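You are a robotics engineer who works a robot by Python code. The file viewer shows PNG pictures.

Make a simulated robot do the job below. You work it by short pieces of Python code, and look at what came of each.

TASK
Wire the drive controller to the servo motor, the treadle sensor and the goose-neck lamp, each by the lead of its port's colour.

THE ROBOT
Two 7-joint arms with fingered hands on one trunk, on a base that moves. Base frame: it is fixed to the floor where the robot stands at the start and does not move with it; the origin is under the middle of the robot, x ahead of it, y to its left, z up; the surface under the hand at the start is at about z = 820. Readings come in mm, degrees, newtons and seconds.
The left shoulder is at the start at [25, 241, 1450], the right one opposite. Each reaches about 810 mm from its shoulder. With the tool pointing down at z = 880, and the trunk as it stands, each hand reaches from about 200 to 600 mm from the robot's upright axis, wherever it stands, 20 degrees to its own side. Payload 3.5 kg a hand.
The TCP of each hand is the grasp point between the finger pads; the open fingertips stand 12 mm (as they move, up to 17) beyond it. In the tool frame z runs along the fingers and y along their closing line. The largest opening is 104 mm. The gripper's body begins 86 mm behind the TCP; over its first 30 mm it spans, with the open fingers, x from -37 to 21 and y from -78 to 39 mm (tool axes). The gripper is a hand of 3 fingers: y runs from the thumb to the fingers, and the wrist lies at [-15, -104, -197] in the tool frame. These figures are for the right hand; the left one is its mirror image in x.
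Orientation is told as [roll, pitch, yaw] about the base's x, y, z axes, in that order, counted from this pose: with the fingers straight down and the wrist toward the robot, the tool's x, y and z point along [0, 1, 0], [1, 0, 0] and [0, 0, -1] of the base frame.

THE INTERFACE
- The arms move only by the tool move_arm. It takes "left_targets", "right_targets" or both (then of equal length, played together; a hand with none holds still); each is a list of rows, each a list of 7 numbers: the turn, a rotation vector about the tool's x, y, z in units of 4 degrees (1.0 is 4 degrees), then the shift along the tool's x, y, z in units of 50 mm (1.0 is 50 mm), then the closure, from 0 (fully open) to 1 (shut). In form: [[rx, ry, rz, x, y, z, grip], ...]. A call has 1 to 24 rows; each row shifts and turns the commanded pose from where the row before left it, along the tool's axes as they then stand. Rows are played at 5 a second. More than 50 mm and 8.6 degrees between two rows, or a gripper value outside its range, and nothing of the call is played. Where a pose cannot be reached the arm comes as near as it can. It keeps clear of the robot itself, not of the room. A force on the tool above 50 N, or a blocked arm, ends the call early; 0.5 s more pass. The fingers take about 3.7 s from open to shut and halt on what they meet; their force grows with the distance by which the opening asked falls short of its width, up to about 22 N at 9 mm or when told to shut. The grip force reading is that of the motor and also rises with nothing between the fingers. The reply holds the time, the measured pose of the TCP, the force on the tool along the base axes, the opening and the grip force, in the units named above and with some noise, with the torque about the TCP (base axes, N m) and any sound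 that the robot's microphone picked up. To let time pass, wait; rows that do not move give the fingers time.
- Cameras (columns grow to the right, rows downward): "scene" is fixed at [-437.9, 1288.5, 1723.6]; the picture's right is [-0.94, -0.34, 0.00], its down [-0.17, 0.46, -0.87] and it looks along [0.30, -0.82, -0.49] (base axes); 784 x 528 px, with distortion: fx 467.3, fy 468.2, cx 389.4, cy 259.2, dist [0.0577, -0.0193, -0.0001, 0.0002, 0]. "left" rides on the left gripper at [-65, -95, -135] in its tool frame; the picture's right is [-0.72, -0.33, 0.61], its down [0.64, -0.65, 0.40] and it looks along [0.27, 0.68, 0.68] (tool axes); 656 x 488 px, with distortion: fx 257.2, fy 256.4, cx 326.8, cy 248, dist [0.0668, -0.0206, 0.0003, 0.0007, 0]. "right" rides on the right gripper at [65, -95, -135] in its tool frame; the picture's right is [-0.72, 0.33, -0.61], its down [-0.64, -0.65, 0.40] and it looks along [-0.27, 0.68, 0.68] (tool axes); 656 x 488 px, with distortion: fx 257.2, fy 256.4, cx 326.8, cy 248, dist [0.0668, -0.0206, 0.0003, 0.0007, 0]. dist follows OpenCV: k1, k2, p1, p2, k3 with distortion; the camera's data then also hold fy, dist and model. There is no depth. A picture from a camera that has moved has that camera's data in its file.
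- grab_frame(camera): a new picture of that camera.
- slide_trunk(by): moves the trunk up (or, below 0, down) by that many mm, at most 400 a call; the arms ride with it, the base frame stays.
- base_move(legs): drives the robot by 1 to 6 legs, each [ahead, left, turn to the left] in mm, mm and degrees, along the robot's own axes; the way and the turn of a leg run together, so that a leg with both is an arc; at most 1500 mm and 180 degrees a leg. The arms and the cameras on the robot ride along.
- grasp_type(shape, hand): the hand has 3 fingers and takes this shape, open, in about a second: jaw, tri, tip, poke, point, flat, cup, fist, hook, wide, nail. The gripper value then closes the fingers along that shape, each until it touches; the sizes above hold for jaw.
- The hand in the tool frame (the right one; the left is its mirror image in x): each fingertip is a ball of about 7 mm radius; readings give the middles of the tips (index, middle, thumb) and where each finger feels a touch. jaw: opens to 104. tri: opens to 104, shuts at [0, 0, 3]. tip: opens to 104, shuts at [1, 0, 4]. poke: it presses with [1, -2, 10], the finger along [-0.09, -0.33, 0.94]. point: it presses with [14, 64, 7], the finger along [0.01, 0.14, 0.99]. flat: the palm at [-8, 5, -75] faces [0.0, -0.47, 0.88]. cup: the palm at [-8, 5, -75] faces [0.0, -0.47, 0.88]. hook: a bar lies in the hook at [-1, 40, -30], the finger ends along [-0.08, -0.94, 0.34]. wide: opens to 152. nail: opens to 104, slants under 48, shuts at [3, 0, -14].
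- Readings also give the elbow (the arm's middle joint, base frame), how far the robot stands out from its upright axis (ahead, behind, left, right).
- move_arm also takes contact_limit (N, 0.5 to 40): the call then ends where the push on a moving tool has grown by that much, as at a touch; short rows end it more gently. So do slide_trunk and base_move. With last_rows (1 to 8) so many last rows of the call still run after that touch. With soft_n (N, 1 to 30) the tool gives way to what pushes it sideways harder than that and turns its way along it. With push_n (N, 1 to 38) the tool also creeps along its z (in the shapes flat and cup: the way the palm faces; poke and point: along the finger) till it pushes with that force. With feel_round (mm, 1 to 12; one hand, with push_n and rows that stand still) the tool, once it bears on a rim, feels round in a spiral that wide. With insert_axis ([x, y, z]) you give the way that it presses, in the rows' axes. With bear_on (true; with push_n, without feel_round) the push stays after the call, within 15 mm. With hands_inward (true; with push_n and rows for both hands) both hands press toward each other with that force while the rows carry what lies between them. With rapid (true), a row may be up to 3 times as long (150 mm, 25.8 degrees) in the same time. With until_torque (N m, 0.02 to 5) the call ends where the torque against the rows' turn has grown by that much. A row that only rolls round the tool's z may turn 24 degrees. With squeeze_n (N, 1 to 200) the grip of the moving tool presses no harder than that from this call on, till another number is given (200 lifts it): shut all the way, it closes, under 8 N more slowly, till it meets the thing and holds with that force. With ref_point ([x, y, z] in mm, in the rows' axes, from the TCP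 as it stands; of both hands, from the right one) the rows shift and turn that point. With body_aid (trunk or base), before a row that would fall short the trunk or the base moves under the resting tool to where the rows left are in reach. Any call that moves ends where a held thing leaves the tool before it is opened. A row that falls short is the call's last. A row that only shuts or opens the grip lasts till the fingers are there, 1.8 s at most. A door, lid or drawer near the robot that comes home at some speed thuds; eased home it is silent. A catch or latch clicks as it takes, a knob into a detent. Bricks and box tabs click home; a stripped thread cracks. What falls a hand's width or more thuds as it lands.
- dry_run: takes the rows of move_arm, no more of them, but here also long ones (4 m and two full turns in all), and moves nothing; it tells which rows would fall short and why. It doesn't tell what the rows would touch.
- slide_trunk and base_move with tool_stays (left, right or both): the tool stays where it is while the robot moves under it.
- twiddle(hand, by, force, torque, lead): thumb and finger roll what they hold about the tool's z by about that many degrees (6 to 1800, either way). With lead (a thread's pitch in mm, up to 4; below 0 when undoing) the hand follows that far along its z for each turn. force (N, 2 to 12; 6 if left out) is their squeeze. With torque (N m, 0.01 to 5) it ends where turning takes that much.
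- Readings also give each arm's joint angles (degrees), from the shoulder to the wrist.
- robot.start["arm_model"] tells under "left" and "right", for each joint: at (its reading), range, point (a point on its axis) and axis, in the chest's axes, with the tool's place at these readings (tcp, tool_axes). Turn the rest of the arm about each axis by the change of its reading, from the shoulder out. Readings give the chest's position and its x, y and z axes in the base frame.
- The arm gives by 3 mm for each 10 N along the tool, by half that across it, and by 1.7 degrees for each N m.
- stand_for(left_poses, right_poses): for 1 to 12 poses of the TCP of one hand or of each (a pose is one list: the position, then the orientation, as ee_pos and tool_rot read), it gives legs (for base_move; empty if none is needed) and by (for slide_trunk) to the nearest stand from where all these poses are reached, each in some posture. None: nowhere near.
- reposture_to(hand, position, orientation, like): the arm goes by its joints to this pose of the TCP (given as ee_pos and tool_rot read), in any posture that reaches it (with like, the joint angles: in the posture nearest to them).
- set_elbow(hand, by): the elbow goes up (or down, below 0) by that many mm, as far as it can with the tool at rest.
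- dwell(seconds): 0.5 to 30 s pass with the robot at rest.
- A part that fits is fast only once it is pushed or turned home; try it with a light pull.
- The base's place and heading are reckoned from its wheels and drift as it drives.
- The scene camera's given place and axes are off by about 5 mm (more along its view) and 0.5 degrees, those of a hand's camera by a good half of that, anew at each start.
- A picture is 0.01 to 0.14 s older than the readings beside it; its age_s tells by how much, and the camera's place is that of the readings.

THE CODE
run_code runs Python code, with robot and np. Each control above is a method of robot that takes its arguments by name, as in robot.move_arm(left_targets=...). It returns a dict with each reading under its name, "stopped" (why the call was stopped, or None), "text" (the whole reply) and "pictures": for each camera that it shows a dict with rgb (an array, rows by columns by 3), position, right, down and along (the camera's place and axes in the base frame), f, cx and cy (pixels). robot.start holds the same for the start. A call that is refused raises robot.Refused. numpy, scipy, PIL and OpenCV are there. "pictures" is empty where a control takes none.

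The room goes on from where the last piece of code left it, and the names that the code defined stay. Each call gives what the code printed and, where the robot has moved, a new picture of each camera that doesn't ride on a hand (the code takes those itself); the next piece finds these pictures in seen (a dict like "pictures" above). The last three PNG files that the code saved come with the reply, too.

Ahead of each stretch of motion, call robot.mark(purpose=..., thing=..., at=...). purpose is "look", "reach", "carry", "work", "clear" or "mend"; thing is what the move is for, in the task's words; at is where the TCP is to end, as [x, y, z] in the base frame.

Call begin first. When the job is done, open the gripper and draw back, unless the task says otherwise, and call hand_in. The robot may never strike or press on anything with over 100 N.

Request:
begin()

```text
The code runs in /workdir/runs/start0.
time_s: 0.0
left_ee_pos: [362.3, 195.9, 1133.6]
left_tool_rot: [0.0, 0.0, -0.1]
left_ft_force: [0.2, -0.3, 0.4]
left_ft_torque: [0.05, 0.01, 0.01]
left_opening: 103.6
left_finger_force: 0.0
left_shape: jaw
left_fingertips: [[-5.2, 57.7, 3.1], [12.0, 58.9, 3.8], [-0.1, -58.6, 2.5]]
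left_joint angles: [3.1, 17.3, -16.7, 137.9, 4.1, -99.8, 24.3]
left_elbow: [64.8, 321.4, 1161.9]
right_ee_pos: [389.1, -129.2, 1197.0]
right_tool_rot: [0.1, 0.0, 0.0]
right_ft_force: [-0.7, 0.2, 0.0]
right_ft_torque: [0.01, -0.01, -0.01]
right_opening: 103.5
right_finger_force: 0.0
right_shape: jaw
right_fingertips: [[5.3, 58.5, 2.8], [-11.0, 59.5, 3.0], [0.5, -58.9, 1.7]]
right_joint angles: [18.4, 0.4, -23.0, 133.4, -7.8, -115.2, 18.6]
right_elbow: [142.4, -231.2, 1172.1]
trunk travel left (down, up): [-545.0, 209.0]
robot x, y, heading: [1.6, 1.9, -0.1]
stands out: [465.0, 240.0, 386.0, 300.0]
chest position: [4.7, 0.2, 1451.0]
chest axes: [[0.9999, 0.0, -0.0128], [0.0, 1.0, 0.0], [0.0128, 0.0, 0.9999]]
at 0 s; pictures: scene
```

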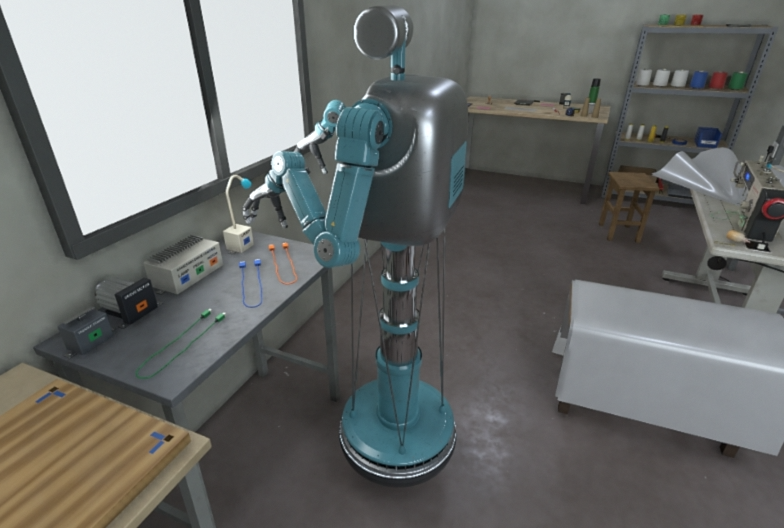

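```python
from PIL import Image
import cv2, json
print(robot.start.keys())
print(json.dumps(robot.start['arm_model'],default=str)[:3000])
P={}
for c in ['scene','left','right']:
    r=robot.grab_frame(camera=c)
    P[c]=r['pictures'][c]
    print({k:v for k,v in P[c].items() if k!='rgb'})
im=Image.fromarray(P['scene']['rgb']).crop((20,160,340,420)).resize((1280,1040),Image.LANCZOS); im.save('s.png')
for c in ['left','right']:
    Image.fromarray(P[c]['rgb']).resize((1312,976),Image.LANCZOS).save(c+'.png')
```

```text
dict_keys(['stopped', 'text', 'time_s', 'left_ee_pos', 'left_tool_rot', 'left_ft_force', 'left_ft_torque', 'left_opening', 'left_finger_force', 'left_shape', 'left_fingertips', 'left_joint angles', 'left_elbow', 'right_ee_pos', 'right_tool_rot', 'right_ft_force', 'right_ft_torque', 'right_opening', 'right_finger_force', 'right_shape', 'right_fingertips', 'right_joint angles', 'right_elbow', 'trunk travel left (down, up)', 'robot x, y, heading', 'stands out', 'chest position', 'chest axes', 'pictures', 'arm_model'])
{"left": {"at": [3.07, 17.33, -16.72, 137.95, 4.14, -99.84, 24.28], "range": [[-66.0, 170.0], [-23.0, 147.0], [-147.0, 147.0], [2.0, 144.0], [-164.0, 164.0], [-115.0, 115.0], [-172.0, 172.0]], "point": [[20.0, 173.5, 0.0], [20.0, 240.5, 0.0], [24.6, 267.5, -86.2], [63.0, 322.5, -288.5], [138.5, 286.3, -246.5], [253.1, 209.6, -116.9], [286.8, 209.6, -160.4]], "axis": [[0.0, -1.0, 0.0], [0.9986, 0.0, 0.0536], [-0.0512, -0.2979, 0.9532], [-0.2719, -0.9143, -0.3003], [-0.6057, 0.4051, -0.6849], [-0.3252, -0.9116, -0.2516], [-0.612, 0.0, 0.7908]], "slides": [false, false, false, false, false, false, false], "tcp": [360.1, 194.5, -312.8], "tool_axes": [[0.0, 1.0, -0.0001], [0.9999, 0.0, 0.0128], [0.0128, -0.0001, -0.9999]]}, "right": {"at": [18.44, 0.41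, -23.02, 133.35, -7.81, -115.15, 18.64], "range": [[-66.0, 170.0], [-23.0, 147.0], [-147.0, 147.0], [2.0, 144.0], [-164.0, 164.0], [-115.0, 115.0], [-172.0, 172.0]], "point": [[20.0, -173.5, 0.0], [20.0, -240.5, 0.0], [48.6, -241.2, -85.8], [140.5, -231.4, -277.8], [201.6, -198.1, -215.3], [280.8, -143.3, -52.3], [314.5, -143.4, -95.8]], "axis": [[0.0, -1.0, 0.0], [-0.9487, 0.0, -0.3163], [0.3162, -0.0072, -0.9486], [0.3689, -0.9203, 0.13], [0.4184, 0.2893, 0.861], [0.2527, -0.9476, 0.1956], [0.6119, -0.0001, -0.791]], "slides": [false, false, false, false, false, false, false], "tcp": [387.7, -128.3, -248.2], "tool_axes": [[0.0001, 1.0, -0.0001], [0.9999, -0.0001, 0.0127], [0.0126, -0.0001, -0.9999]]}}
{'position': array([-437.9, 1288.5, 1723.6]), 'right': array([-0.939 , -0.3439,  0.    ]), 'down': array([-0.1669,  0.4556, -0.8744]), 'along': array([ 0.3007, -0.8211, -0.4852]), 'f': 467.3, 'cx': 389.4, 'cy': 259.2, 'fy': 468.2, 'dist': array([ 0.0577, -0.0193, -0.0001,  0.0002,  0.    ]), 'model': 'radial', 'age_s': 0.034}
{'position': array([ 266.4,  130.4, 1266.8]), 'right': array([-0.3252, -0.7194, -0.6138]), 'down': array([-0.6523,  0.6405, -0.4053]), 'along': array([ 0.6847,  0.2686, -0.6776]), 'f': 257.2, 'cx': 326.8, 'cy': 248.0, 'fy': 256.4, 'dist': array([ 0.0668, -0.0206,  0.0003,  0.0007,  0.    ]), 'model': 'radial', 'age_s': 0.042}
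{'position': array([ 293.9,  -63.2, 1332.7]), 'right': array([ 0.3269, -0.718 ,  0.6144]), 'down': array([-0.6525, -0.6418, -0.4029]), 'along': array([ 0.6837, -0.2692, -0.6784]), 'f': 257.2, 'cx': 326.8, 'cy': 248.0, 'fy': 256.4, 'dist': array([ 0.0668, -0.0206,  0.0003,  0.0007,  0.    ]), 'model': 'radial', 'age_s': 0.043}
at 0 s; pictures: s.png, left.png, right.png
```

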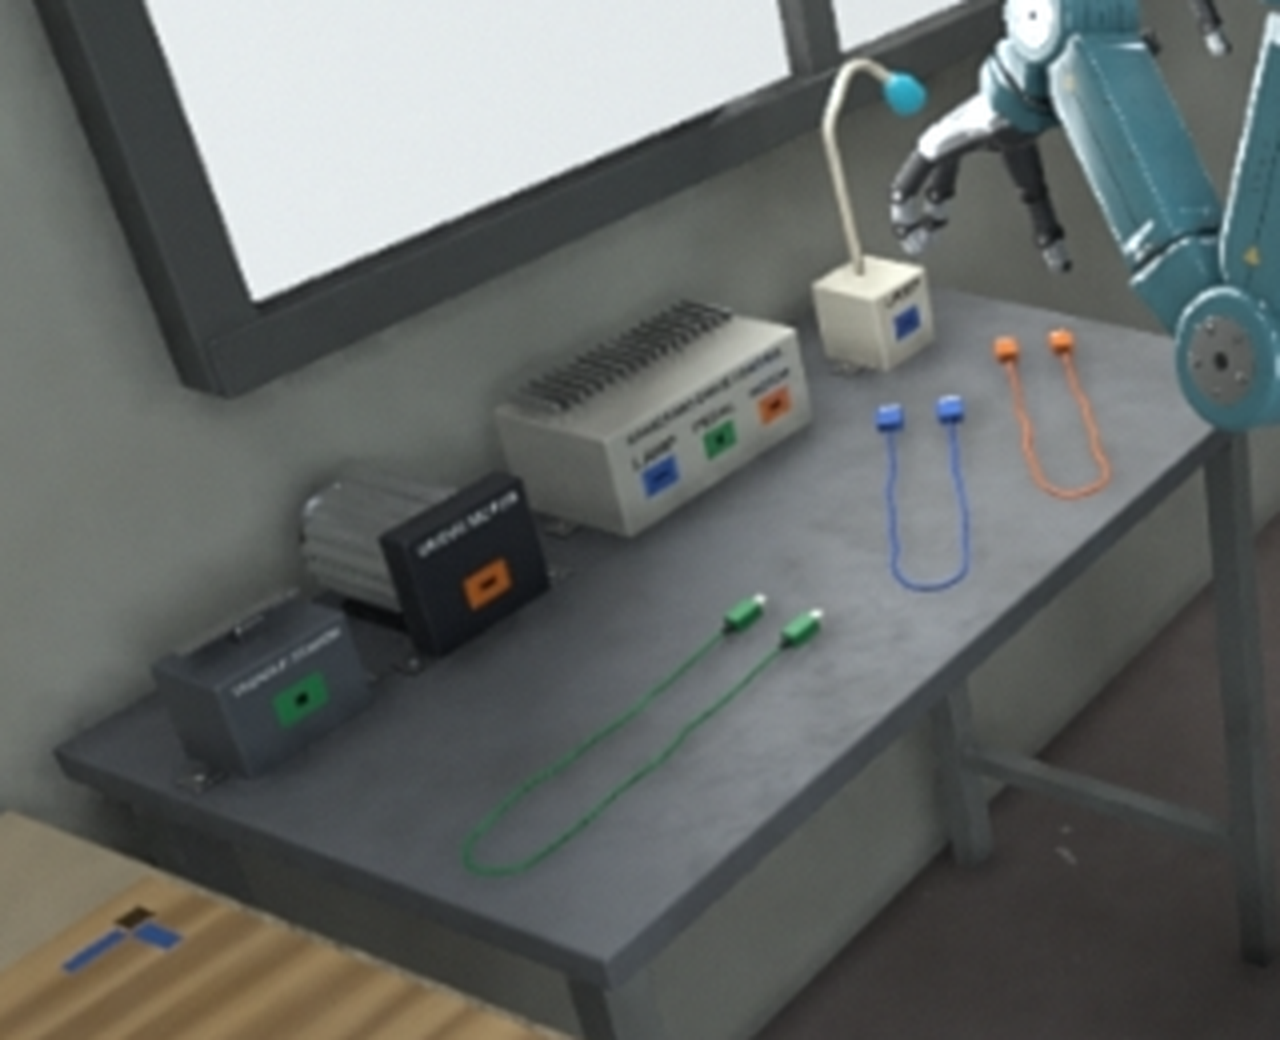

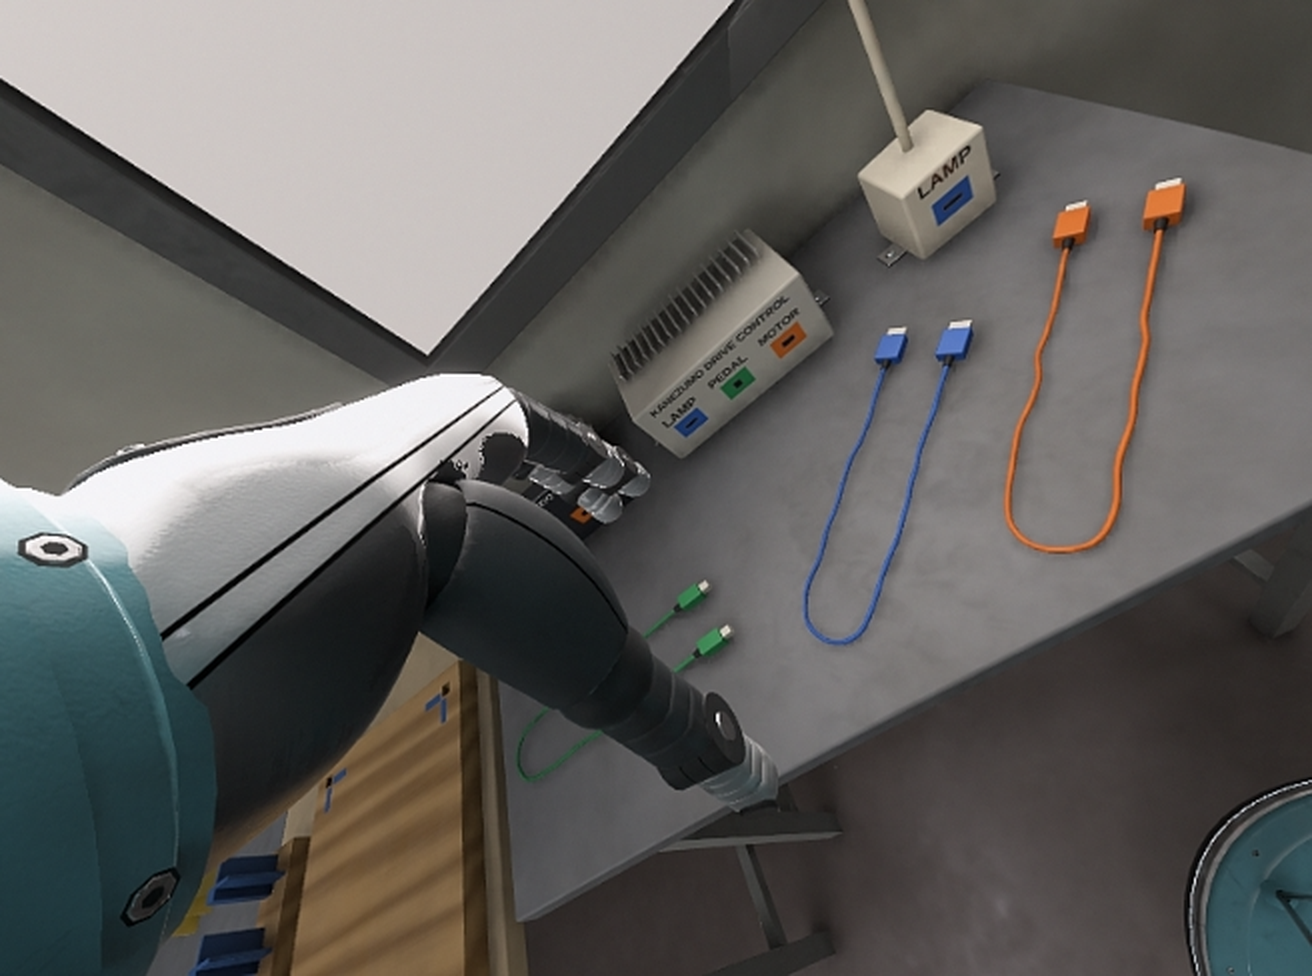

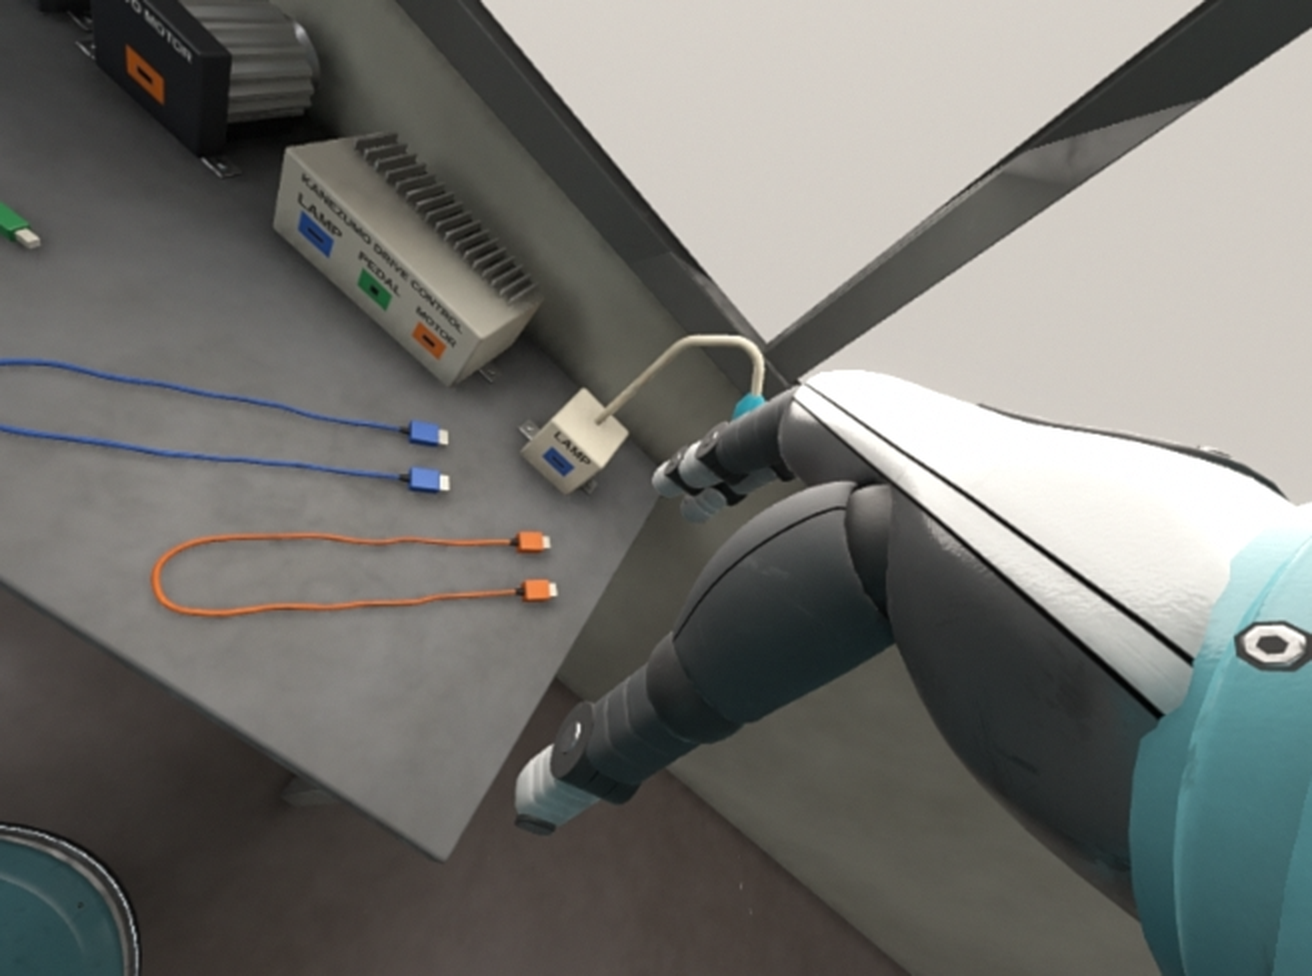

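```python
from scipy.spatial.transform import Rotation as Rot
from PIL import ImageDraw
def Kof(p): return np.array([[p['f'],0,p['cx']],[0,p['fy'],p['cy']],[0,0,1.]])
def Rof(p):
    R=np.array([p['right'],p['down'],p['along']],float)
    U,S,Vt=np.linalg.svd(R); return U@Vt
def ray(p,u,v):
    n=cv2.undistortPointsIter(np.array([[[u,v]]],float),Kof(p),np.array(p['dist'],float),None,None,(3,100,1e-9))[0,0]
    d=Rof(p).T@np.array([n[0],n[1],1.]); return np.array(p['position'],float),d/np.linalg.norm(d)
def proj(p,X):
    X=np.asarray(X,float); sh=X.shape[:-1]
    c=(X.reshape(-1,3)-p['position'])@Rof(p).T
    x=c[:,0]/c[:,2]; y=c[:,1]/c[:,2]; r2=x*x+y*y
    k1,k2,p1,p2,k3=p['dist']; f=1+k1*r2+k2*r2*r2+k3*r2**3
    xd=x*f+2*p1*x*y+p2*(r2+2*x*x); yd=y*f+p1*(r2+2*y*y)+2*p2*x*y
    uv=np.stack([xd*p['f']+p['cx'],yd*p['fy']+p['cy']],-1)
    uv[(c[:,2]<=1)|(r2>3.6)]=-1000
    return uv.reshape(sh+(2,))
def onz(p,u,v,z):
    o,d=ray(p,u,v); return o+d*(z-o[2])/d[2]
def tri(obs):
    A=np.zeros((3,3));b=np.zeros(3);rs=[]
    for p,u,v in obs:
        o,d=ray(p,u,v); M=np.eye(3)-np.outer(d,d); A+=M;b+=M@o; rs.append((o,M))
    X=np.linalg.solve(A,b)
    return X,[round(float(np.linalg.norm(M@(X-o))),1) for o,M in rs]
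def crop(p,box,s,name,grid=0):
    x0,y0,x1,y1=box
    im=Image.fromarray(p['rgb']).crop(box).resize(((x1-x0)*s,(y1-y0)*s),Image.BICUBIC)
    if grid:
        d=ImageDraw.Draw(im)
        for x in range((x0//grid+1)*grid,x1,grid):
            X=(x-x0+.5)*s; d.line([X,0,X,8],fill='yellow'); d.text((X+2,8),str(x),fill='yellow')
            for y in range((y0//grid+1)*grid,y1,grid):
                Y=(y-y0+.5)*s; d.ellipse([X-1,Y-1,X+1,Y+1],fill='yellow')
        for y in range((y0//grid+1)*grid,y1,grid):
            Y=(y-y0+.5)*s; d.line([0,Y,8,Y],fill='yellow'); d.text((10,Y-5),str(y),fill='yellow')
    if name: im.save(name)
    return im
def planeview(p,O,ex,ey,xr,yr,s,grid=None):
    # image right = ex, image up = ey
    xs=np.arange(xr[0],xr[1],1/s); ys=np.arange(yr[1],yr[0],-1/s)
    X=np.array(O,float)+xs[None,:,None]*np.array(ex,float)+ys[:,None,None]*np.array(ey,float)
    uv=proj(p,X).astype(np.float32)
    im=Image.fromarray(cv2.remap(p['rgb'],uv[...,0],uv[...,1],cv2.INTER_CUBIC))
    if grid:
        d=ImageDraw.Draw(im)
        gx=np.arange(np.ceil(xr[0]/grid)*grid,xr[1],grid); gy=np.arange(np.ceil(yr[0]/grid)*grid,yr[1],grid)
        for x in gx:
            U=(x-xr[0])*s; d.text((U+2,2),'%g'%x,fill='yellow')
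            for y in gy:
                V=(yr[1]-y)*s; d.ellipse([U-1,V-1,U+1,V+1],fill='yellow')
        for y in gy: d.text((2,(yr[1]-y)*s-5),'%g'%y,fill='yellow')
    return im
def top(p,z,xr,yr,s,grid=50):
    # right = -y, up = +x ; horizontal labels are -y
    return planeview(p,[0,0,z],[0,-1,0],[1,0,0],(-yr[1],-yr[0]),xr,s,grid)
np.set_printoptions(precision=2,suppress=True)
S=lambda x,y:(P['scene'],20+x/4-.5,160+y/4-.5)
L=lambda x,y:(P['left'],x/2-.5,y/2-.5)
Rr=lambda x,y:(P['right'],x/2-.5,y/2-.5)
pts={'c_blue':[S(660,476),L(691,423),Rr(316,236)],'c_green':[S(720,439),L(738,383),Rr(375,290)],'c_or':[S(775,405),L(788,340),Rr(429,340)],
'lamp':[S(907,322),L(953,202),Rr(558,461)],'motor':[S(487,584),Rr(145,76)],
'b1':[S(889,417),L(891,349),Rr(424,433)],'b2':[S(950,409),L(954,343),Rr(424,479)],'o1':[S(1006,349),L(1071,225),Rr(530,541)],'o2':[S(1061,341),L(1163,203),Rr(538,590)],
'g1':[S(742,613),L(690,598)],'g2':[S(800,629),L(711,641)],'tabcorner':[S(612,965),L(520,918)]}
for k,o in pts.items(): print(k,*tri(o), tri(o[1:]) if len(o)==3 else '')
for c in P: top(P[c],820,(150,850),(-350,800),1.1).save('t'+c+'.png')
```

```text
c_blue [723.6  207.7  863.28] [1.7, 2.3, 1.1] (array([717.59, 205.14, 870.31]), [0.7, 0.7])
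c_green [718.61 137.86 864.05] [2.5, 2.4, 1.1] (array([713.6 , 136.51, 870.7 ]), [0.4, 0.4])
c_or [713.88  69.2  864.59] [3.1, 2.6, 1.0] (array([710.43,  68.9 , 870.21]), [0.6, 0.6])
lamp [ 701.16 -117.91  864.55] [2.9, 1.9, 1.1] (array([ 703.54, -118.01,  864.12]), [0.4, 0.4])
motor [733.29 388.43 863.46] [0.7, 0.7] 
b1 [637.97   7.62 832.28] [2.0, 2.0, 0.3] (array([637.27,   7.9 , 834.78]), [0.9, 0.9])
b2 [593.49 -25.75 832.7 ] [3.1, 2.9, 0.7] (array([592.37, -25.01, 837.07]), [1.3, 1.3])
o1 [ 611.69 -150.75  833.68] [3.8, 3.4, 0.4] (array([ 612.97, -150.02,  834.99]), [1.5, 1.5])
o2 [ 571.49 -189.07  831.18] [4.4, 4.4, 0.2] (array([ 573.53, -188.4 ,  831.67]), [2.2, 2.2])
g1 [556.03 317.84 830.84] [1.6, 1.6] 
g2 [502.17 317.6  828.55] [2.8, 2.8] 
tabcorner [397.78 642.95 812.79] [3.6, 3.6]
at 0 s; pictures: tscene.png, tleft.png, tright.png
```

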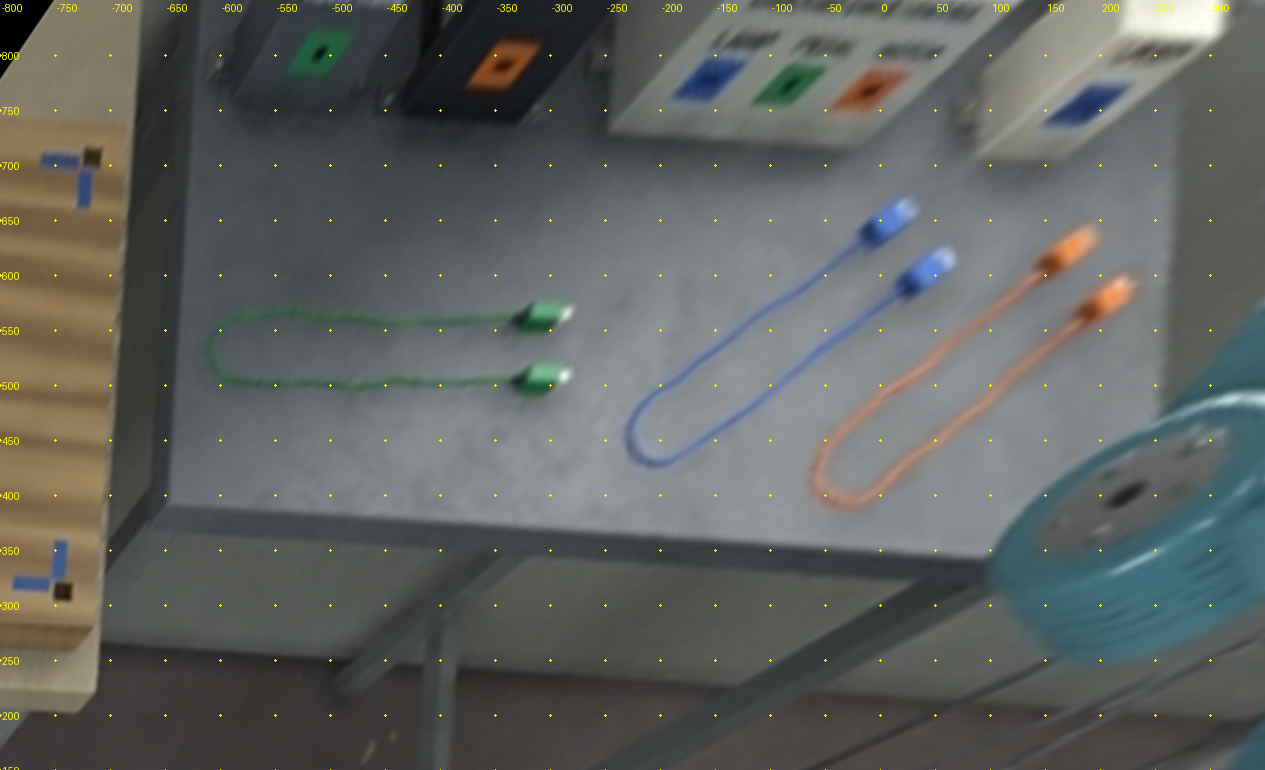

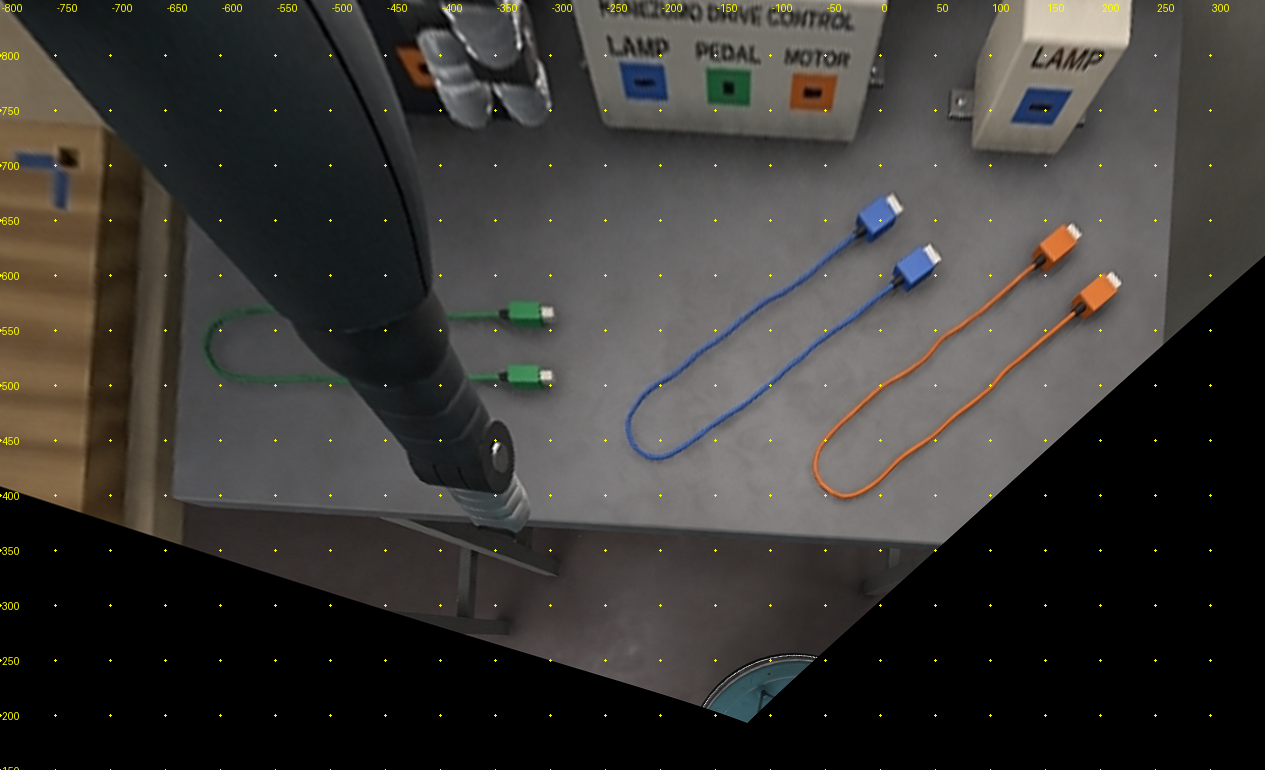

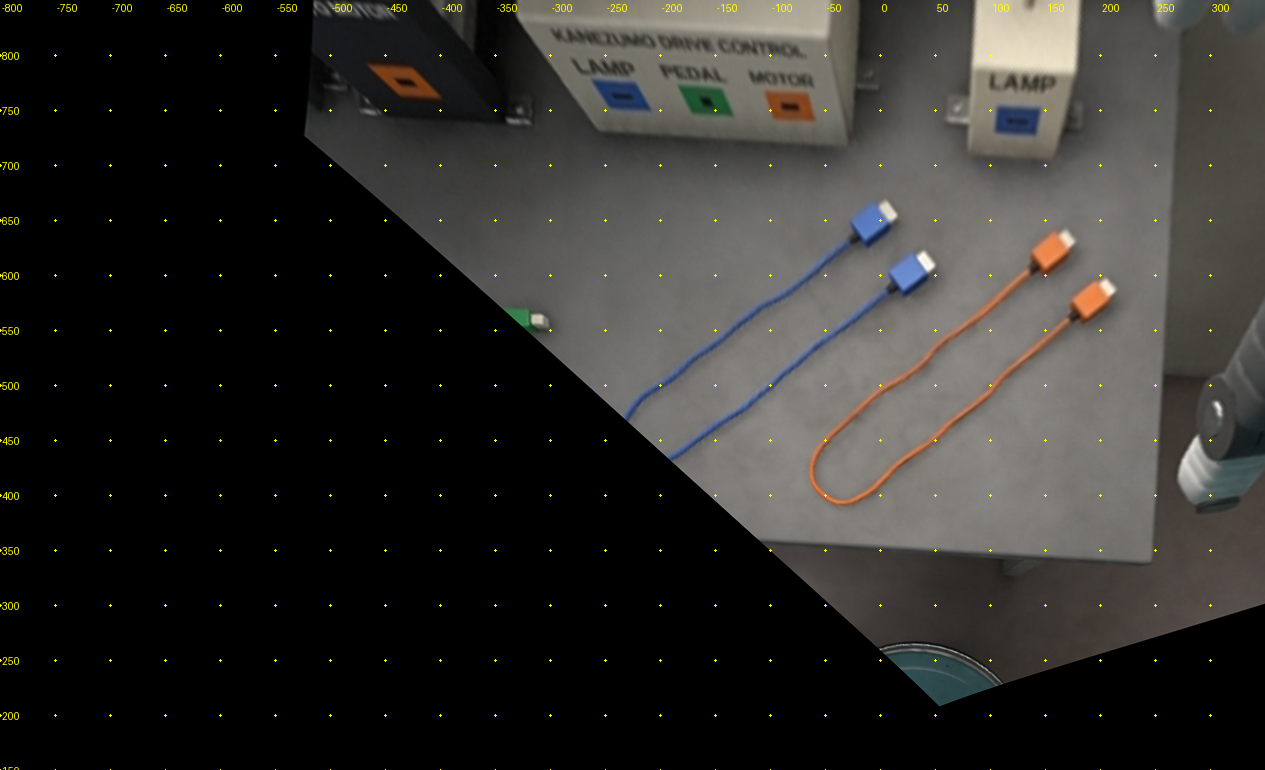

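```python
def avg(c,n=6):
    ps=[robot.grab_frame(camera=c)['pictures'][c] for i in range(n)]
    p=dict(ps[-1]); p['rgb']=np.clip(np.mean([q['rgb'].astype(float) for q in ps],0)+.5,0,255).astype(np.uint8)
    for k in ['position','right','down','along']: p[k]=np.mean([q[k] for q in ps],0)
    p['sd']=np.std([q['position'] for q in ps],0)
    return p
r=robot.grab_frame(camera='right'); print(r['text'])
P0={c:avg(c) for c in ['scene','left','right']}
for c in P0: print(c,P0[c]['position'],P0[c]['sd'])
print('head',tri([S(905,93),Rr(750,413)]))
print('neckbase',tri([S(859,270),L(908,148),Rr(602,420)]))
print('neckbend',tri([S(829,128),Rr(680,345)]))
print('necktop',tri([S(858,65),Rr(745,343)]))
crop(P0['scene'],(0,0,520,528),2,'a.png',50)
crop(P0['left'],(420,70,610,200),7,'b.png',20)
crop(P0['left'],(300,140,430,340),6,'c.png',20)
```

```text
taken
scene [-437.9 1288.5 1723.6] [0. 0. 0.]
left [ 266.4  130.4 1266.8] [0. 0. 0.]
right [ 293.9  -63.2 1332.7] [0. 0. 0.]
head (array([ 735.34, -217.89, 1070.84]), [2.4, 2.4])
neckbase (array([ 754.09, -123.63,  910.4 ]), [2.5, 2.7, 2.9])
neckbend (array([ 754.34, -122.53, 1061.12]), [1.5, 1.5])
necktop (array([ 738.88, -159.89, 1116.99]), [0.9, 0.9])
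at 0 s; pictures: a.png, b.png, c.png
```

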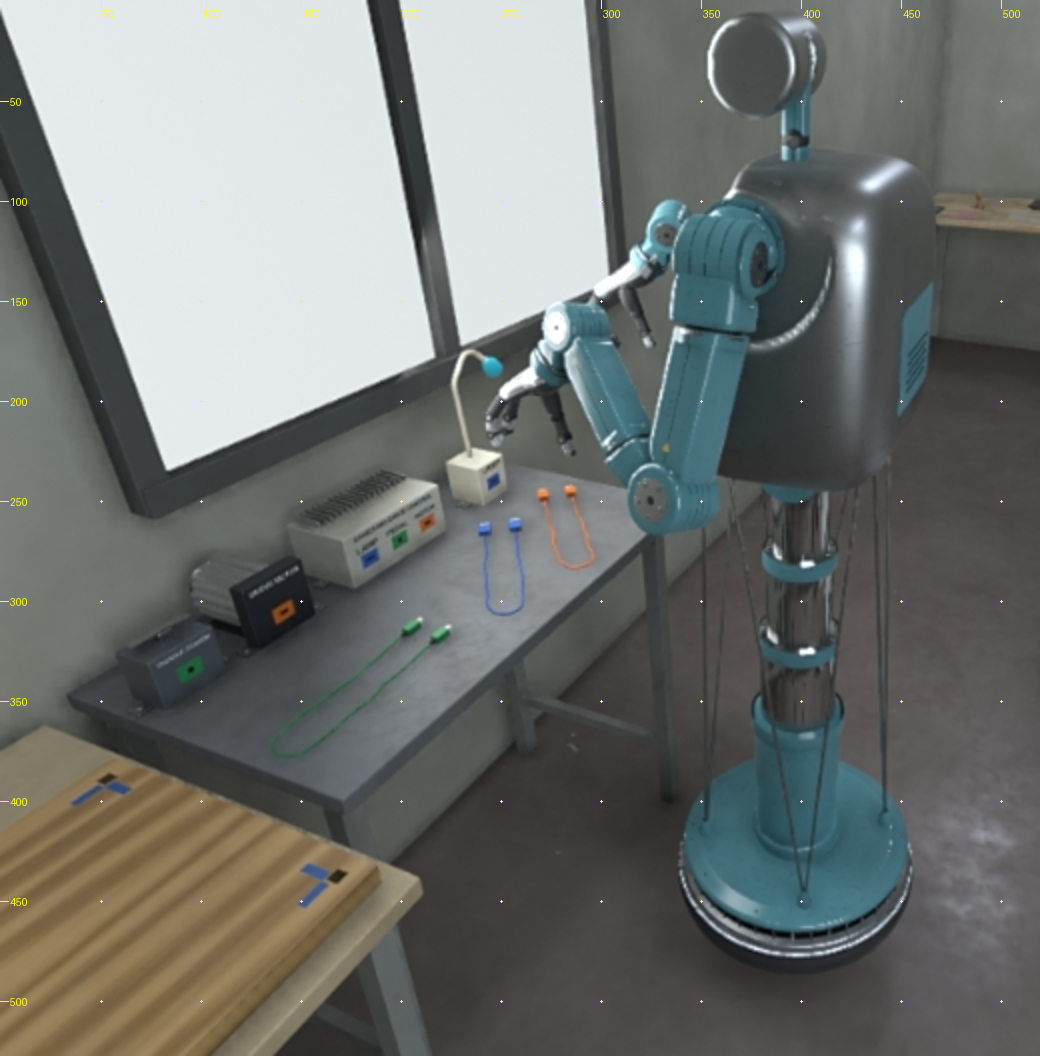

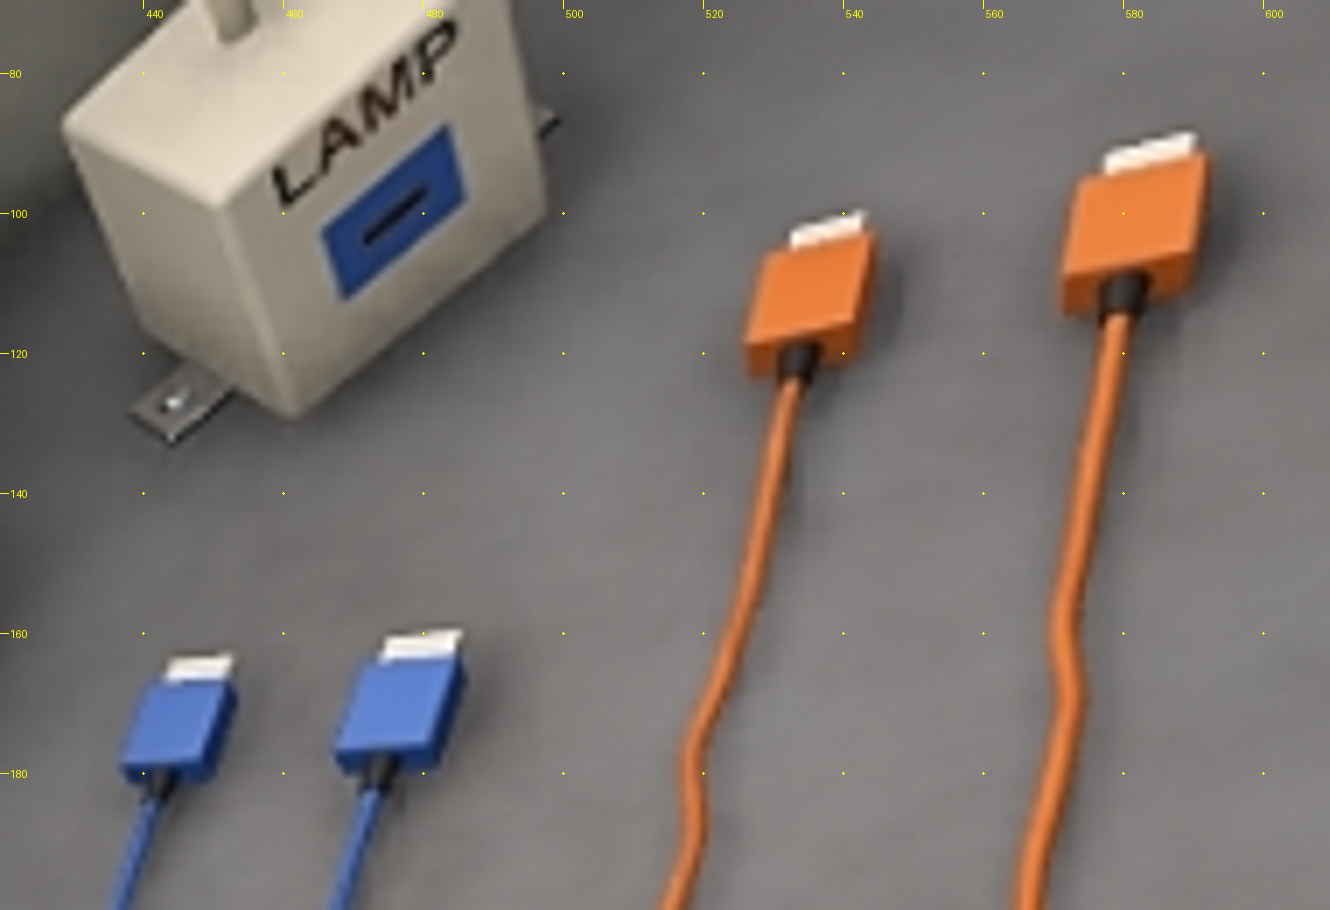

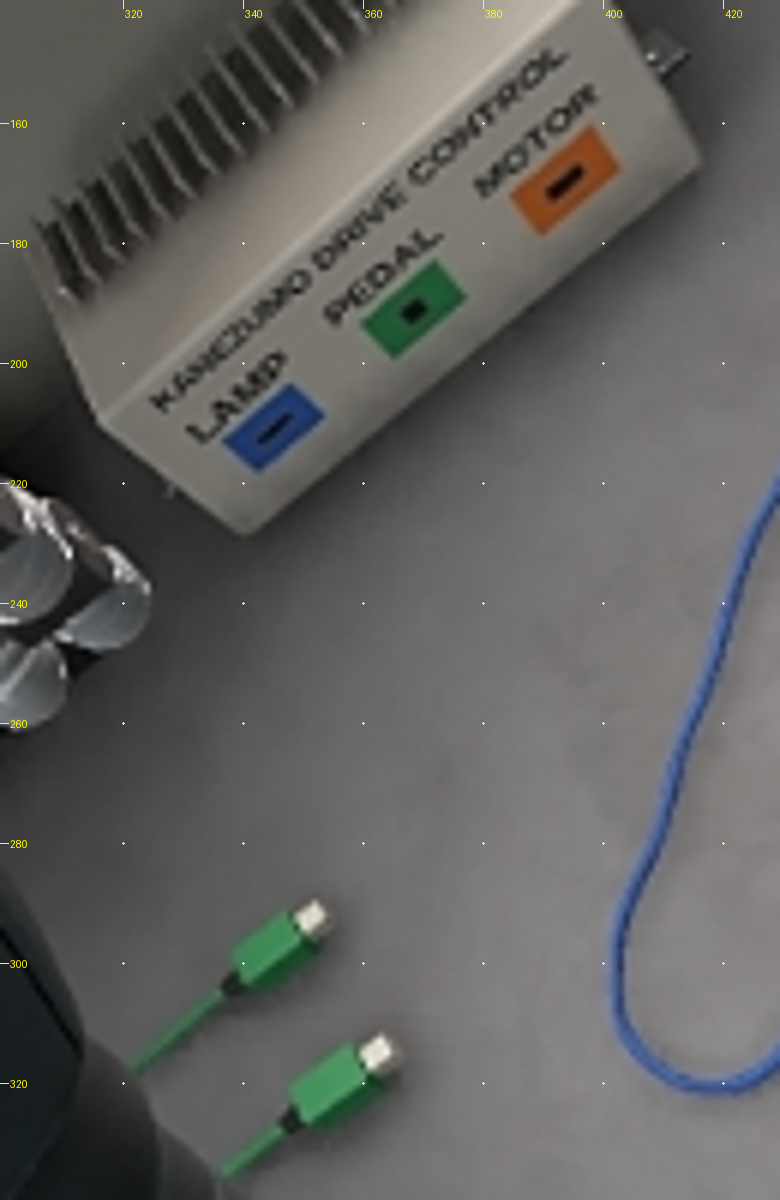

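```python
from scipy.optimize import least_squares
R0=np.array([[0,1,0],[1,0,0],[0,0,-1.]]).T
def rpy2R(a): return Rot.from_euler('xyz',a,degrees=True).as_matrix()@R0
def R2rpy(R): return Rot.from_matrix(R@R0.T).as_euler('xyz',degrees=True)
Z=np.array([0,0,1.])
def dirv(psi): return np.array([np.cos(np.radians(psi)),np.sin(np.radians(psi)),0])
def toolR(psi,th):
    d=dirv(psi); l=np.cross(Z,d); t=np.radians(th); z=-Z*np.cos(t)+d*np.sin(t)
    return np.array([np.cross(l,z),l,z]).T
print('treadle',onz(*S(301,699),864))
print('wood',tri([(P['scene'],337/2,876/2),L(328,780)]),tri([(P['scene'],107/2,779/2),L(446,689)]),onz(P['scene'],418/2,877/2,820))
TG={'g1':([556,322,834],-90),'g2':([502,322,834],-90),'b1':([636,10,834],-52),'b2':([591,-23,834],-52),'o1':([610,-148,834],-47),'o2':([569,-187,834],-47),
'treadle':([724,535,870],-3.8),'motor':([713,390,870],-3.8),'cb':([703,209,870],-3.8),'cg':([698,139,870],-3.8),'co':([694,70,870],-3.8),'lamp':([681,-117,870],-3.8)}
poses=[list(map(float,list(p)+list(R2rpy(toolR(a,12))))) for p,a in TG.values()]
r=robot.stand_for(right_poses=poses); print(r['text'])
AM=robot.start['arm_model']
def fk(h,q):
    m=AM[h]; R=np.eye(3); t=np.zeros(3); pts=[]
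    for i in range(7):
        p=np.array(m['point'][i]); a=np.array(m['axis'][i]); a=a/np.linalg.norm(a)
        pts.append(R@p+t)
        Ri=cv2.Rodrigues(a*np.radians(q[i]-m['at'][i]))[0]
        t=R@(p-Ri@p)+t; R=R@Ri
    return R@np.array(m['tcp'])+t, R@np.array(m['tool_axes']).T, np.array(pts)
def ik(h,p,R,st,q0):
    Rb=Rot.from_euler('z',st[2],degrees=True).as_matrix(); c=np.array([st[0],st[1],1451+st[3]])
    pl=Rb.T@(np.array(p)-c); Rl=Rb.T@R; rg=np.array(AM[h]['range'])
    def f(q):
        a,B,_=fk(h,q); return np.r_[a-pl,cv2.Rodrigues(B@Rl.T)[0][:,0]*200,(q-q0)*0.01]
    s=least_squares(f,np.clip(q0,rg[:,0]+1,rg[:,1]-1),bounds=(rg[:,0],rg[:,1]))
    return s.x,np.linalg.norm(s.fun[:6]),fk(h,s.x)[2]@Rb.T+c
for st in [(130,330,25,-150),(130,370,20,-180),(120,300,35,-150)]:
    print(st)
    for k,(p,a) in TG.items():
        q,e,pt=ik('right',p,toolR(a,12),st,np.array([30,30,-20,70,0,-50,0.]))
        print('  ',k,q.round(0),round(e,1),pt[3].round(0),round(np.linalg.norm(pt[5]-pt[1])))
```

```text
treadle [742.46 547.38 864.  ]
wood (array([448.98, 715.67, 885.94]), [148.5, 148.5]) (array([695.43, 722.78, 829.53]), [1.9, 1.9]) [221.61 714.04 820.  ]
legs: [[75.0, 225.0, 0.0], [0.0, 0.0, 30.0]]
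by: -500.0
(130, 330, 25, -150)
   g1 [  6.  11. -35. 103. -25. -91.  54.] 0.0 [ 315.  105. 1005.] 407
   g2 [ -4.   6. -35. 109. -34. -91.  52.] 0.0 [260. 107. 999.] 384
   b1 [-31.  68.  -4.  98.  40. -22.  11.] 0.0 [ 336. -147. 1187.] 424
   b2 [-50.  62.  14. 102.  45. -20.   0.] 0.0 [ 284. -160. 1192.] 409
   o1 [-17.  31.  51.  74.  66. -67. -81.] 0.0 [ 274.  -63. 1061.] 497
   o2 [-20.  30.  60.  72.  68. -72. -89.] 0.0 [ 257.  -66. 1063.] 503
   treadle [ 60.  -9.  -6.  11.  33. -43. -72.] 5.1 [ 476.  281. 1179.] 583
   motor [ 34.  18. -23.  66.  50. -62. -57.] 0.0 [ 451.  126. 1075.] 518
   cb [ 16.  36.  -7.  80.  65. -67. -70.] 0.0 [ 409.    5. 1071.] 481
   cg [ 10.  38.   4.  79.  69. -72. -79.] 0.0 [ 391.  -19. 1072.] 484
   co [  7.  38.  16.  74.  70. -79. -90.] 0.0 [ 381.  -31. 1074.] 498
   lamp [  19.   50.   32.   32.   64.  -91. -126.] 0.0 [ 427.  -63. 1138.] 574
(130, 370, 20, -180)
   g1 [  3.   9. -30. 110. -25. -91.  43.] 0.0 [282. 134. 973.] 382
   g2 [ -1.  13. -38. 117. -28. -96.  50.] 0.0 [264. 109. 973.] 353
   b1 [ -3.  84. -40.  96.  44. -12.  21.] 0.0 [ 351. -122. 1219.] 431
   b2 [-43.  99. -20. 100. 121.  14. -45.] 0.0 [ 375. -115. 1280.] 417
   o1 [ -9.  37.  49.  68.  65. -73. -83.] 0.0 [ 285.  -43. 1044.] 512
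   o2 [-12.  37.  58.  65.  66. -78. -90.] 0.0 [ 270.  -49. 1047.] 519
   treadle [ 56.  -8. -15.  28.  36. -54. -67.] 0.0 [ 461.  285. 1126.] 577
   motor [ 36.  17. -23.  68.  51. -67. -60.] 0.0 [ 441.  143. 1053.] 512
   cb [ 22.  35.  -7.  78.  66. -74. -74.] 0.0 [ 401.   33. 1049.] 486
   cg [ 17.  41.  -1.  76.  73. -76. -81.] 0.0 [ 388.   -1. 1060.] 493
   co [ 16.  40.  13.  69.  70. -85. -92.] 0.0 [ 383.   -4. 1059.] 510
   lamp [  43.   54.   22.   11.   53.  -89. -135.] 7.5 [ 444.  -38. 1166.] 583
(120, 300, 35, -150)
   g1 [ -2.   3. -20. 105. -34. -88.  48.] 0.0 [293. 120. 999.] 399
   g2 [ -7.   4. -27. 110. -38. -92.  53.] 0.0 [268. 102. 998.] 379
   b1 [ -3.  91. -62. 103. -33. -24. 113.] 0.0 [ 458. -126. 1282.] 406
   b2 [ -0.  95. -75. 107. -50. -31. 131.] 0.0 [ 454. -130. 1300.] 392
   o1 [-27.  24.  62.  80.  68. -66. -79.] 0.0 [ 270.  -69. 1060.] 480
   o2 [-30.  22.  70.  78.  71. -71. -87.] 0.0 [ 253.  -71. 1063.] 488
   treadle [ 52.   2. -15.  31.  37. -49. -60.] 0.0 [ 483.  259. 1135.] 574
   motor [ 28.  27. -21.  73.  51. -59. -49.] 0.0 [ 473.  100. 1073.] 500
   cb [  3.  44.  -1.  87.  69. -61. -63.] 0.0 [ 427.  -32. 1084.] 460
   cg [ -4.  38.  18.  86.  69. -71. -75.] 0.0 [ 395.  -38. 1068.] 462
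   co [ -7.  36.  31.  82.  70. -79. -87.] 0.0 [ 381.  -44. 1066.] 476
   lamp [  -4.   46.   53.   48.   67.  -93. -119.] 0.0 [ 413.  -74. 1108.] 553
at 0 s; pictures: scene
```

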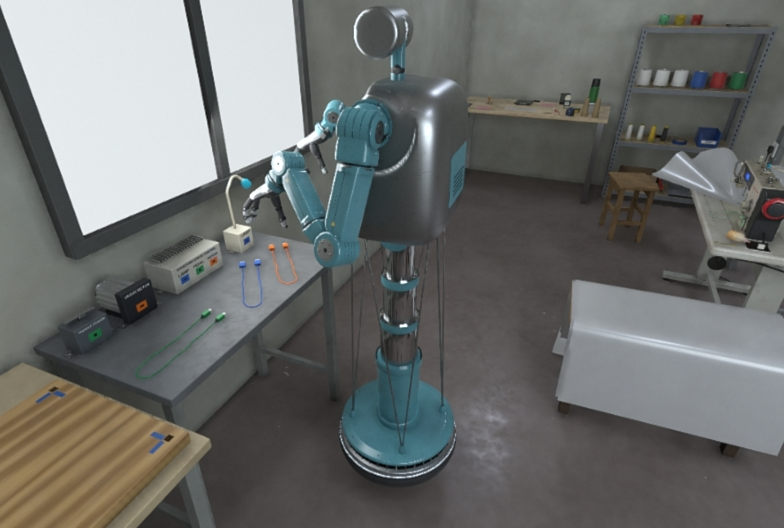

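```python
def rowsto(p0,Ra,wps,maxd=45,maxa=8.0):
    # wps: list of (p,R,grip[,n])
    rows=[];p=np.array(p0,float);R=Ra.copy()
    for w in wps:
        p1,R1,g=np.array(w[0],float),w[1],w[2]
        rv=Rot.from_matrix(R.T@R1).as_rotvec()
        n=max(1,int(np.ceil(np.linalg.norm(p1-p)/maxd)),int(np.ceil(np.degrees(np.linalg.norm(rv))/maxa)))
        if len(w)>3: n=max(n,w[3])
        dp=(p1-p)/n
        for i in range(n):
            rows.append([float(x) for x in list(np.degrees(rv)/n/4)+list(R.T@dp/50)+[g]])
            R=R@Rot.from_rotvec(rv/n).as_matrix()
        p=p1
    return rows
def test(st):
    Rb=Rot.from_euler('z',st[2],degrees=True).as_matrix(); c=np.array([st[0],st[1],st[3]])
    seq=['g1','treadle','g2','cg','b1','cb','o1','co','b2','lamp','o2','motor']
    for part in (seq[:6],['cb']+seq[6:]):
        w=[(Rb.T@(np.array(TG[k][0])-c),Rb.T@toolR(TG[k][1],12),0.5) for k in part]
        rows=rowsto(robot.start['right_ee_pos'],rpy2R(robot.start['right_tool_rot']),w,1000,180)
        print(st,part,robot.dry_run(right_targets=rows)['text'])
TG['treadle']=([724,549,870],-3.8)
test((120,320,38,-180))
```

```text
(120, 320, 38, -180) ['g1', 'treadle', 'g2', 'cg', 'b1', 'cb'] every row is in reach
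right fingertips at the last pose, as now bent (base frame): [[426.0, -399.0, 1047.0], [439.0, -409.0, 1049.0], [352.0, -490.0, 1049.0]]
(120, 320, 38, -180) ['cb', 'o1', 'co', 'b2', 'lamp', 'o2', 'motor'] every row is in reach
right fingertips at the last pose, as now bent (base frame): [[545.0, -263.0, 1047.0], [558.0, -273.0, 1049.0], [471.0, -354.0, 1049.0]]
at 0 s; pictures: scene
```

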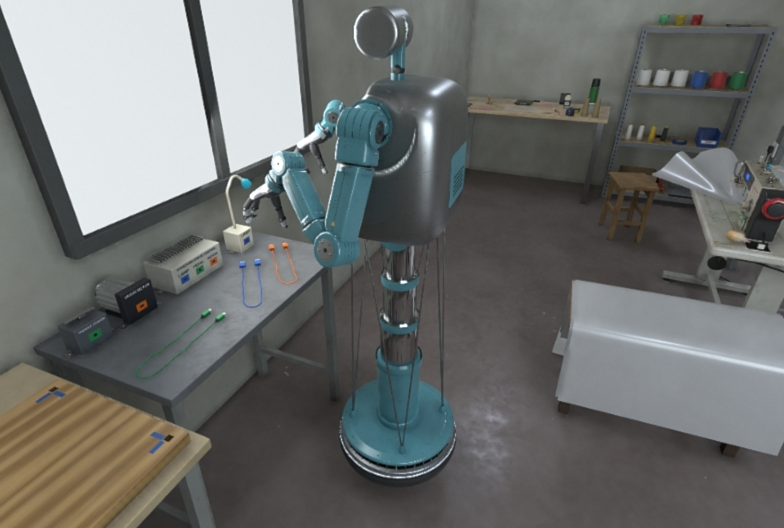

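```python
def arc(dx,dy,th):
    t=np.radians(th); V=np.array([[np.sin(t),-(1-np.cos(t))],[1-np.cos(t),np.sin(t)]])/t
    a=np.linalg.solve(V,[dx,dy]); return [float(a[0]),float(a[1]),th]
robot.mark(purpose='reach',thing='green lead, first plug',at=[556,322,836])
r=robot.base_move(legs=[arc(118,318,38)]); print(r['text'])
V={}
def snap(name,r,cam='right',n=4):
    p=avg(cam,n); p['tp']=np.array(r[cam+'_ee_pos']); p['tR']=rpy2R(r[cam+'_tool_rot']); V[name]=p; return p
P0['right']['tp']=np.array(robot.start['right_ee_pos']);P0['right']['tR']=rpy2R(robot.start['right_tool_rot'])
if r['stopped'] is None:
    snap('v1',r)
    r=robot.slide_trunk(by=-180); print(r['text'])
    snap('v2',r)
    for k in ['v1','v2']: crop(V[k],(0,0,656,488),2,k+'.png',50)
    crop(snap('l2',r,'left'),(0,0,656,488),2,'l2.png',50)
```

```text
time_s: 2.1
left_ee_pos: [279.6, 699.0, 1132.1]
left_tool_rot: [-0.2, 0.1, 38.2]
left_ft_force: [-1.0, 0.0, -0.3]
left_ft_torque: [-0.01, -0.01, -0.02]
left_opening: 103.6
left_finger_force: 0.1
left_shape: jaw
left_fingertips: [[-5.2, 57.7, 3.1], [12.0, 58.9, 3.8], [-0.1, -58.6, 2.5]]
left_joint angles: [3.0, 17.3, -16.6, 138.0, 4.3, -99.8, 24.3]
left_elbow: [-35.0, 612.1, 1159.8]
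right_ee_pos: [500.4, 461.8, 1197.7]
right_tool_rot: [-0.2, 0.0, 38.2]
right_ft_force: [0.1, 0.5, 0.2]
right_ft_torque: [-0.05, 0.0, 0.02]
right_opening: 103.4
right_finger_force: 0.0
right_shape: jaw
right_fingertips: [[5.3, 58.5, 2.8], [-11.0, 59.5, 3.0], [0.5, -58.9, 1.7]]
right_joint angles: [18.5, 0.4, -23.1, 133.3, -7.9, -115.3, 18.6]
right_elbow: [366.8, 223.9, 1170.8]
trunk travel left (down, up): [-545.0, 209.0]
robot x, y, heading: [118.3, 318.9, 38.4]
stands out: [467.0, 240.0, 388.0, 297.0]
chest position: [120.0, 326.7, 1450.9]
chest axes: [[0.7856, 0.6186, -0.0139], [-0.6187, 0.7857, -0.0018], [0.0098, 0.01, 0.9999]]
time_s: 4.8
left_ee_pos: [278.9, 695.0, 953.9]
left_tool_rot: [0.1, -0.1, 38.2]
left_ft_force: [0.7, 0.3, -0.1]
left_ft_torque: [0.0, -0.01, 0.0]
left_opening: 103.6
left_finger_force: 0.2
left_shape: jaw
left_fingertips: [[-5.2, 57.7, 3.1], [12.0, 58.9, 3.8], [-0.1, -58.6, 2.5]]
left_joint angles: [1.9, 14.1, -14.9, 142.8, 1.0, -100.9, 20.6]
left_elbow: [-23.7, 597.8, 974.6]
right_ee_pos: [503.1, 460.4, 1012.6]
right_tool_rot: [0.0, 1.0, 38.2]
right_ft_force: [-0.2, 0.3, 0.6]
right_ft_torque: [-0.01, -0.03, 0.02]
right_opening: 103.4
right_finger_force: 0.1
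right_shape: jaw
right_fingertips: [[5.3, 58.5, 2.8], [-11.0, 59.5, 3.0], [0.5, -58.9, 1.7]]
right_joint angles: [16.1, -7.9, -20.1, 137.2, -16.7, -115.2, 8.3]
right_elbow: [339.7, 256.5, 984.2]
trunk travel left (down, up): [-365.0, 389.0]
robot x, y, heading: [118.3, 318.9, 38.4]
stands out: [467.0, 240.0, 368.0, 300.0]
chest position: [138.8, 337.3, 1271.1]
chest axes: [[0.7831, 0.6166, -0.0809], [-0.6187, 0.7857, 0.0], [0.0635, 0.05, 0.9967]]
at 5 s; pictures: scene, v1.png, v2.png, l2.png
```

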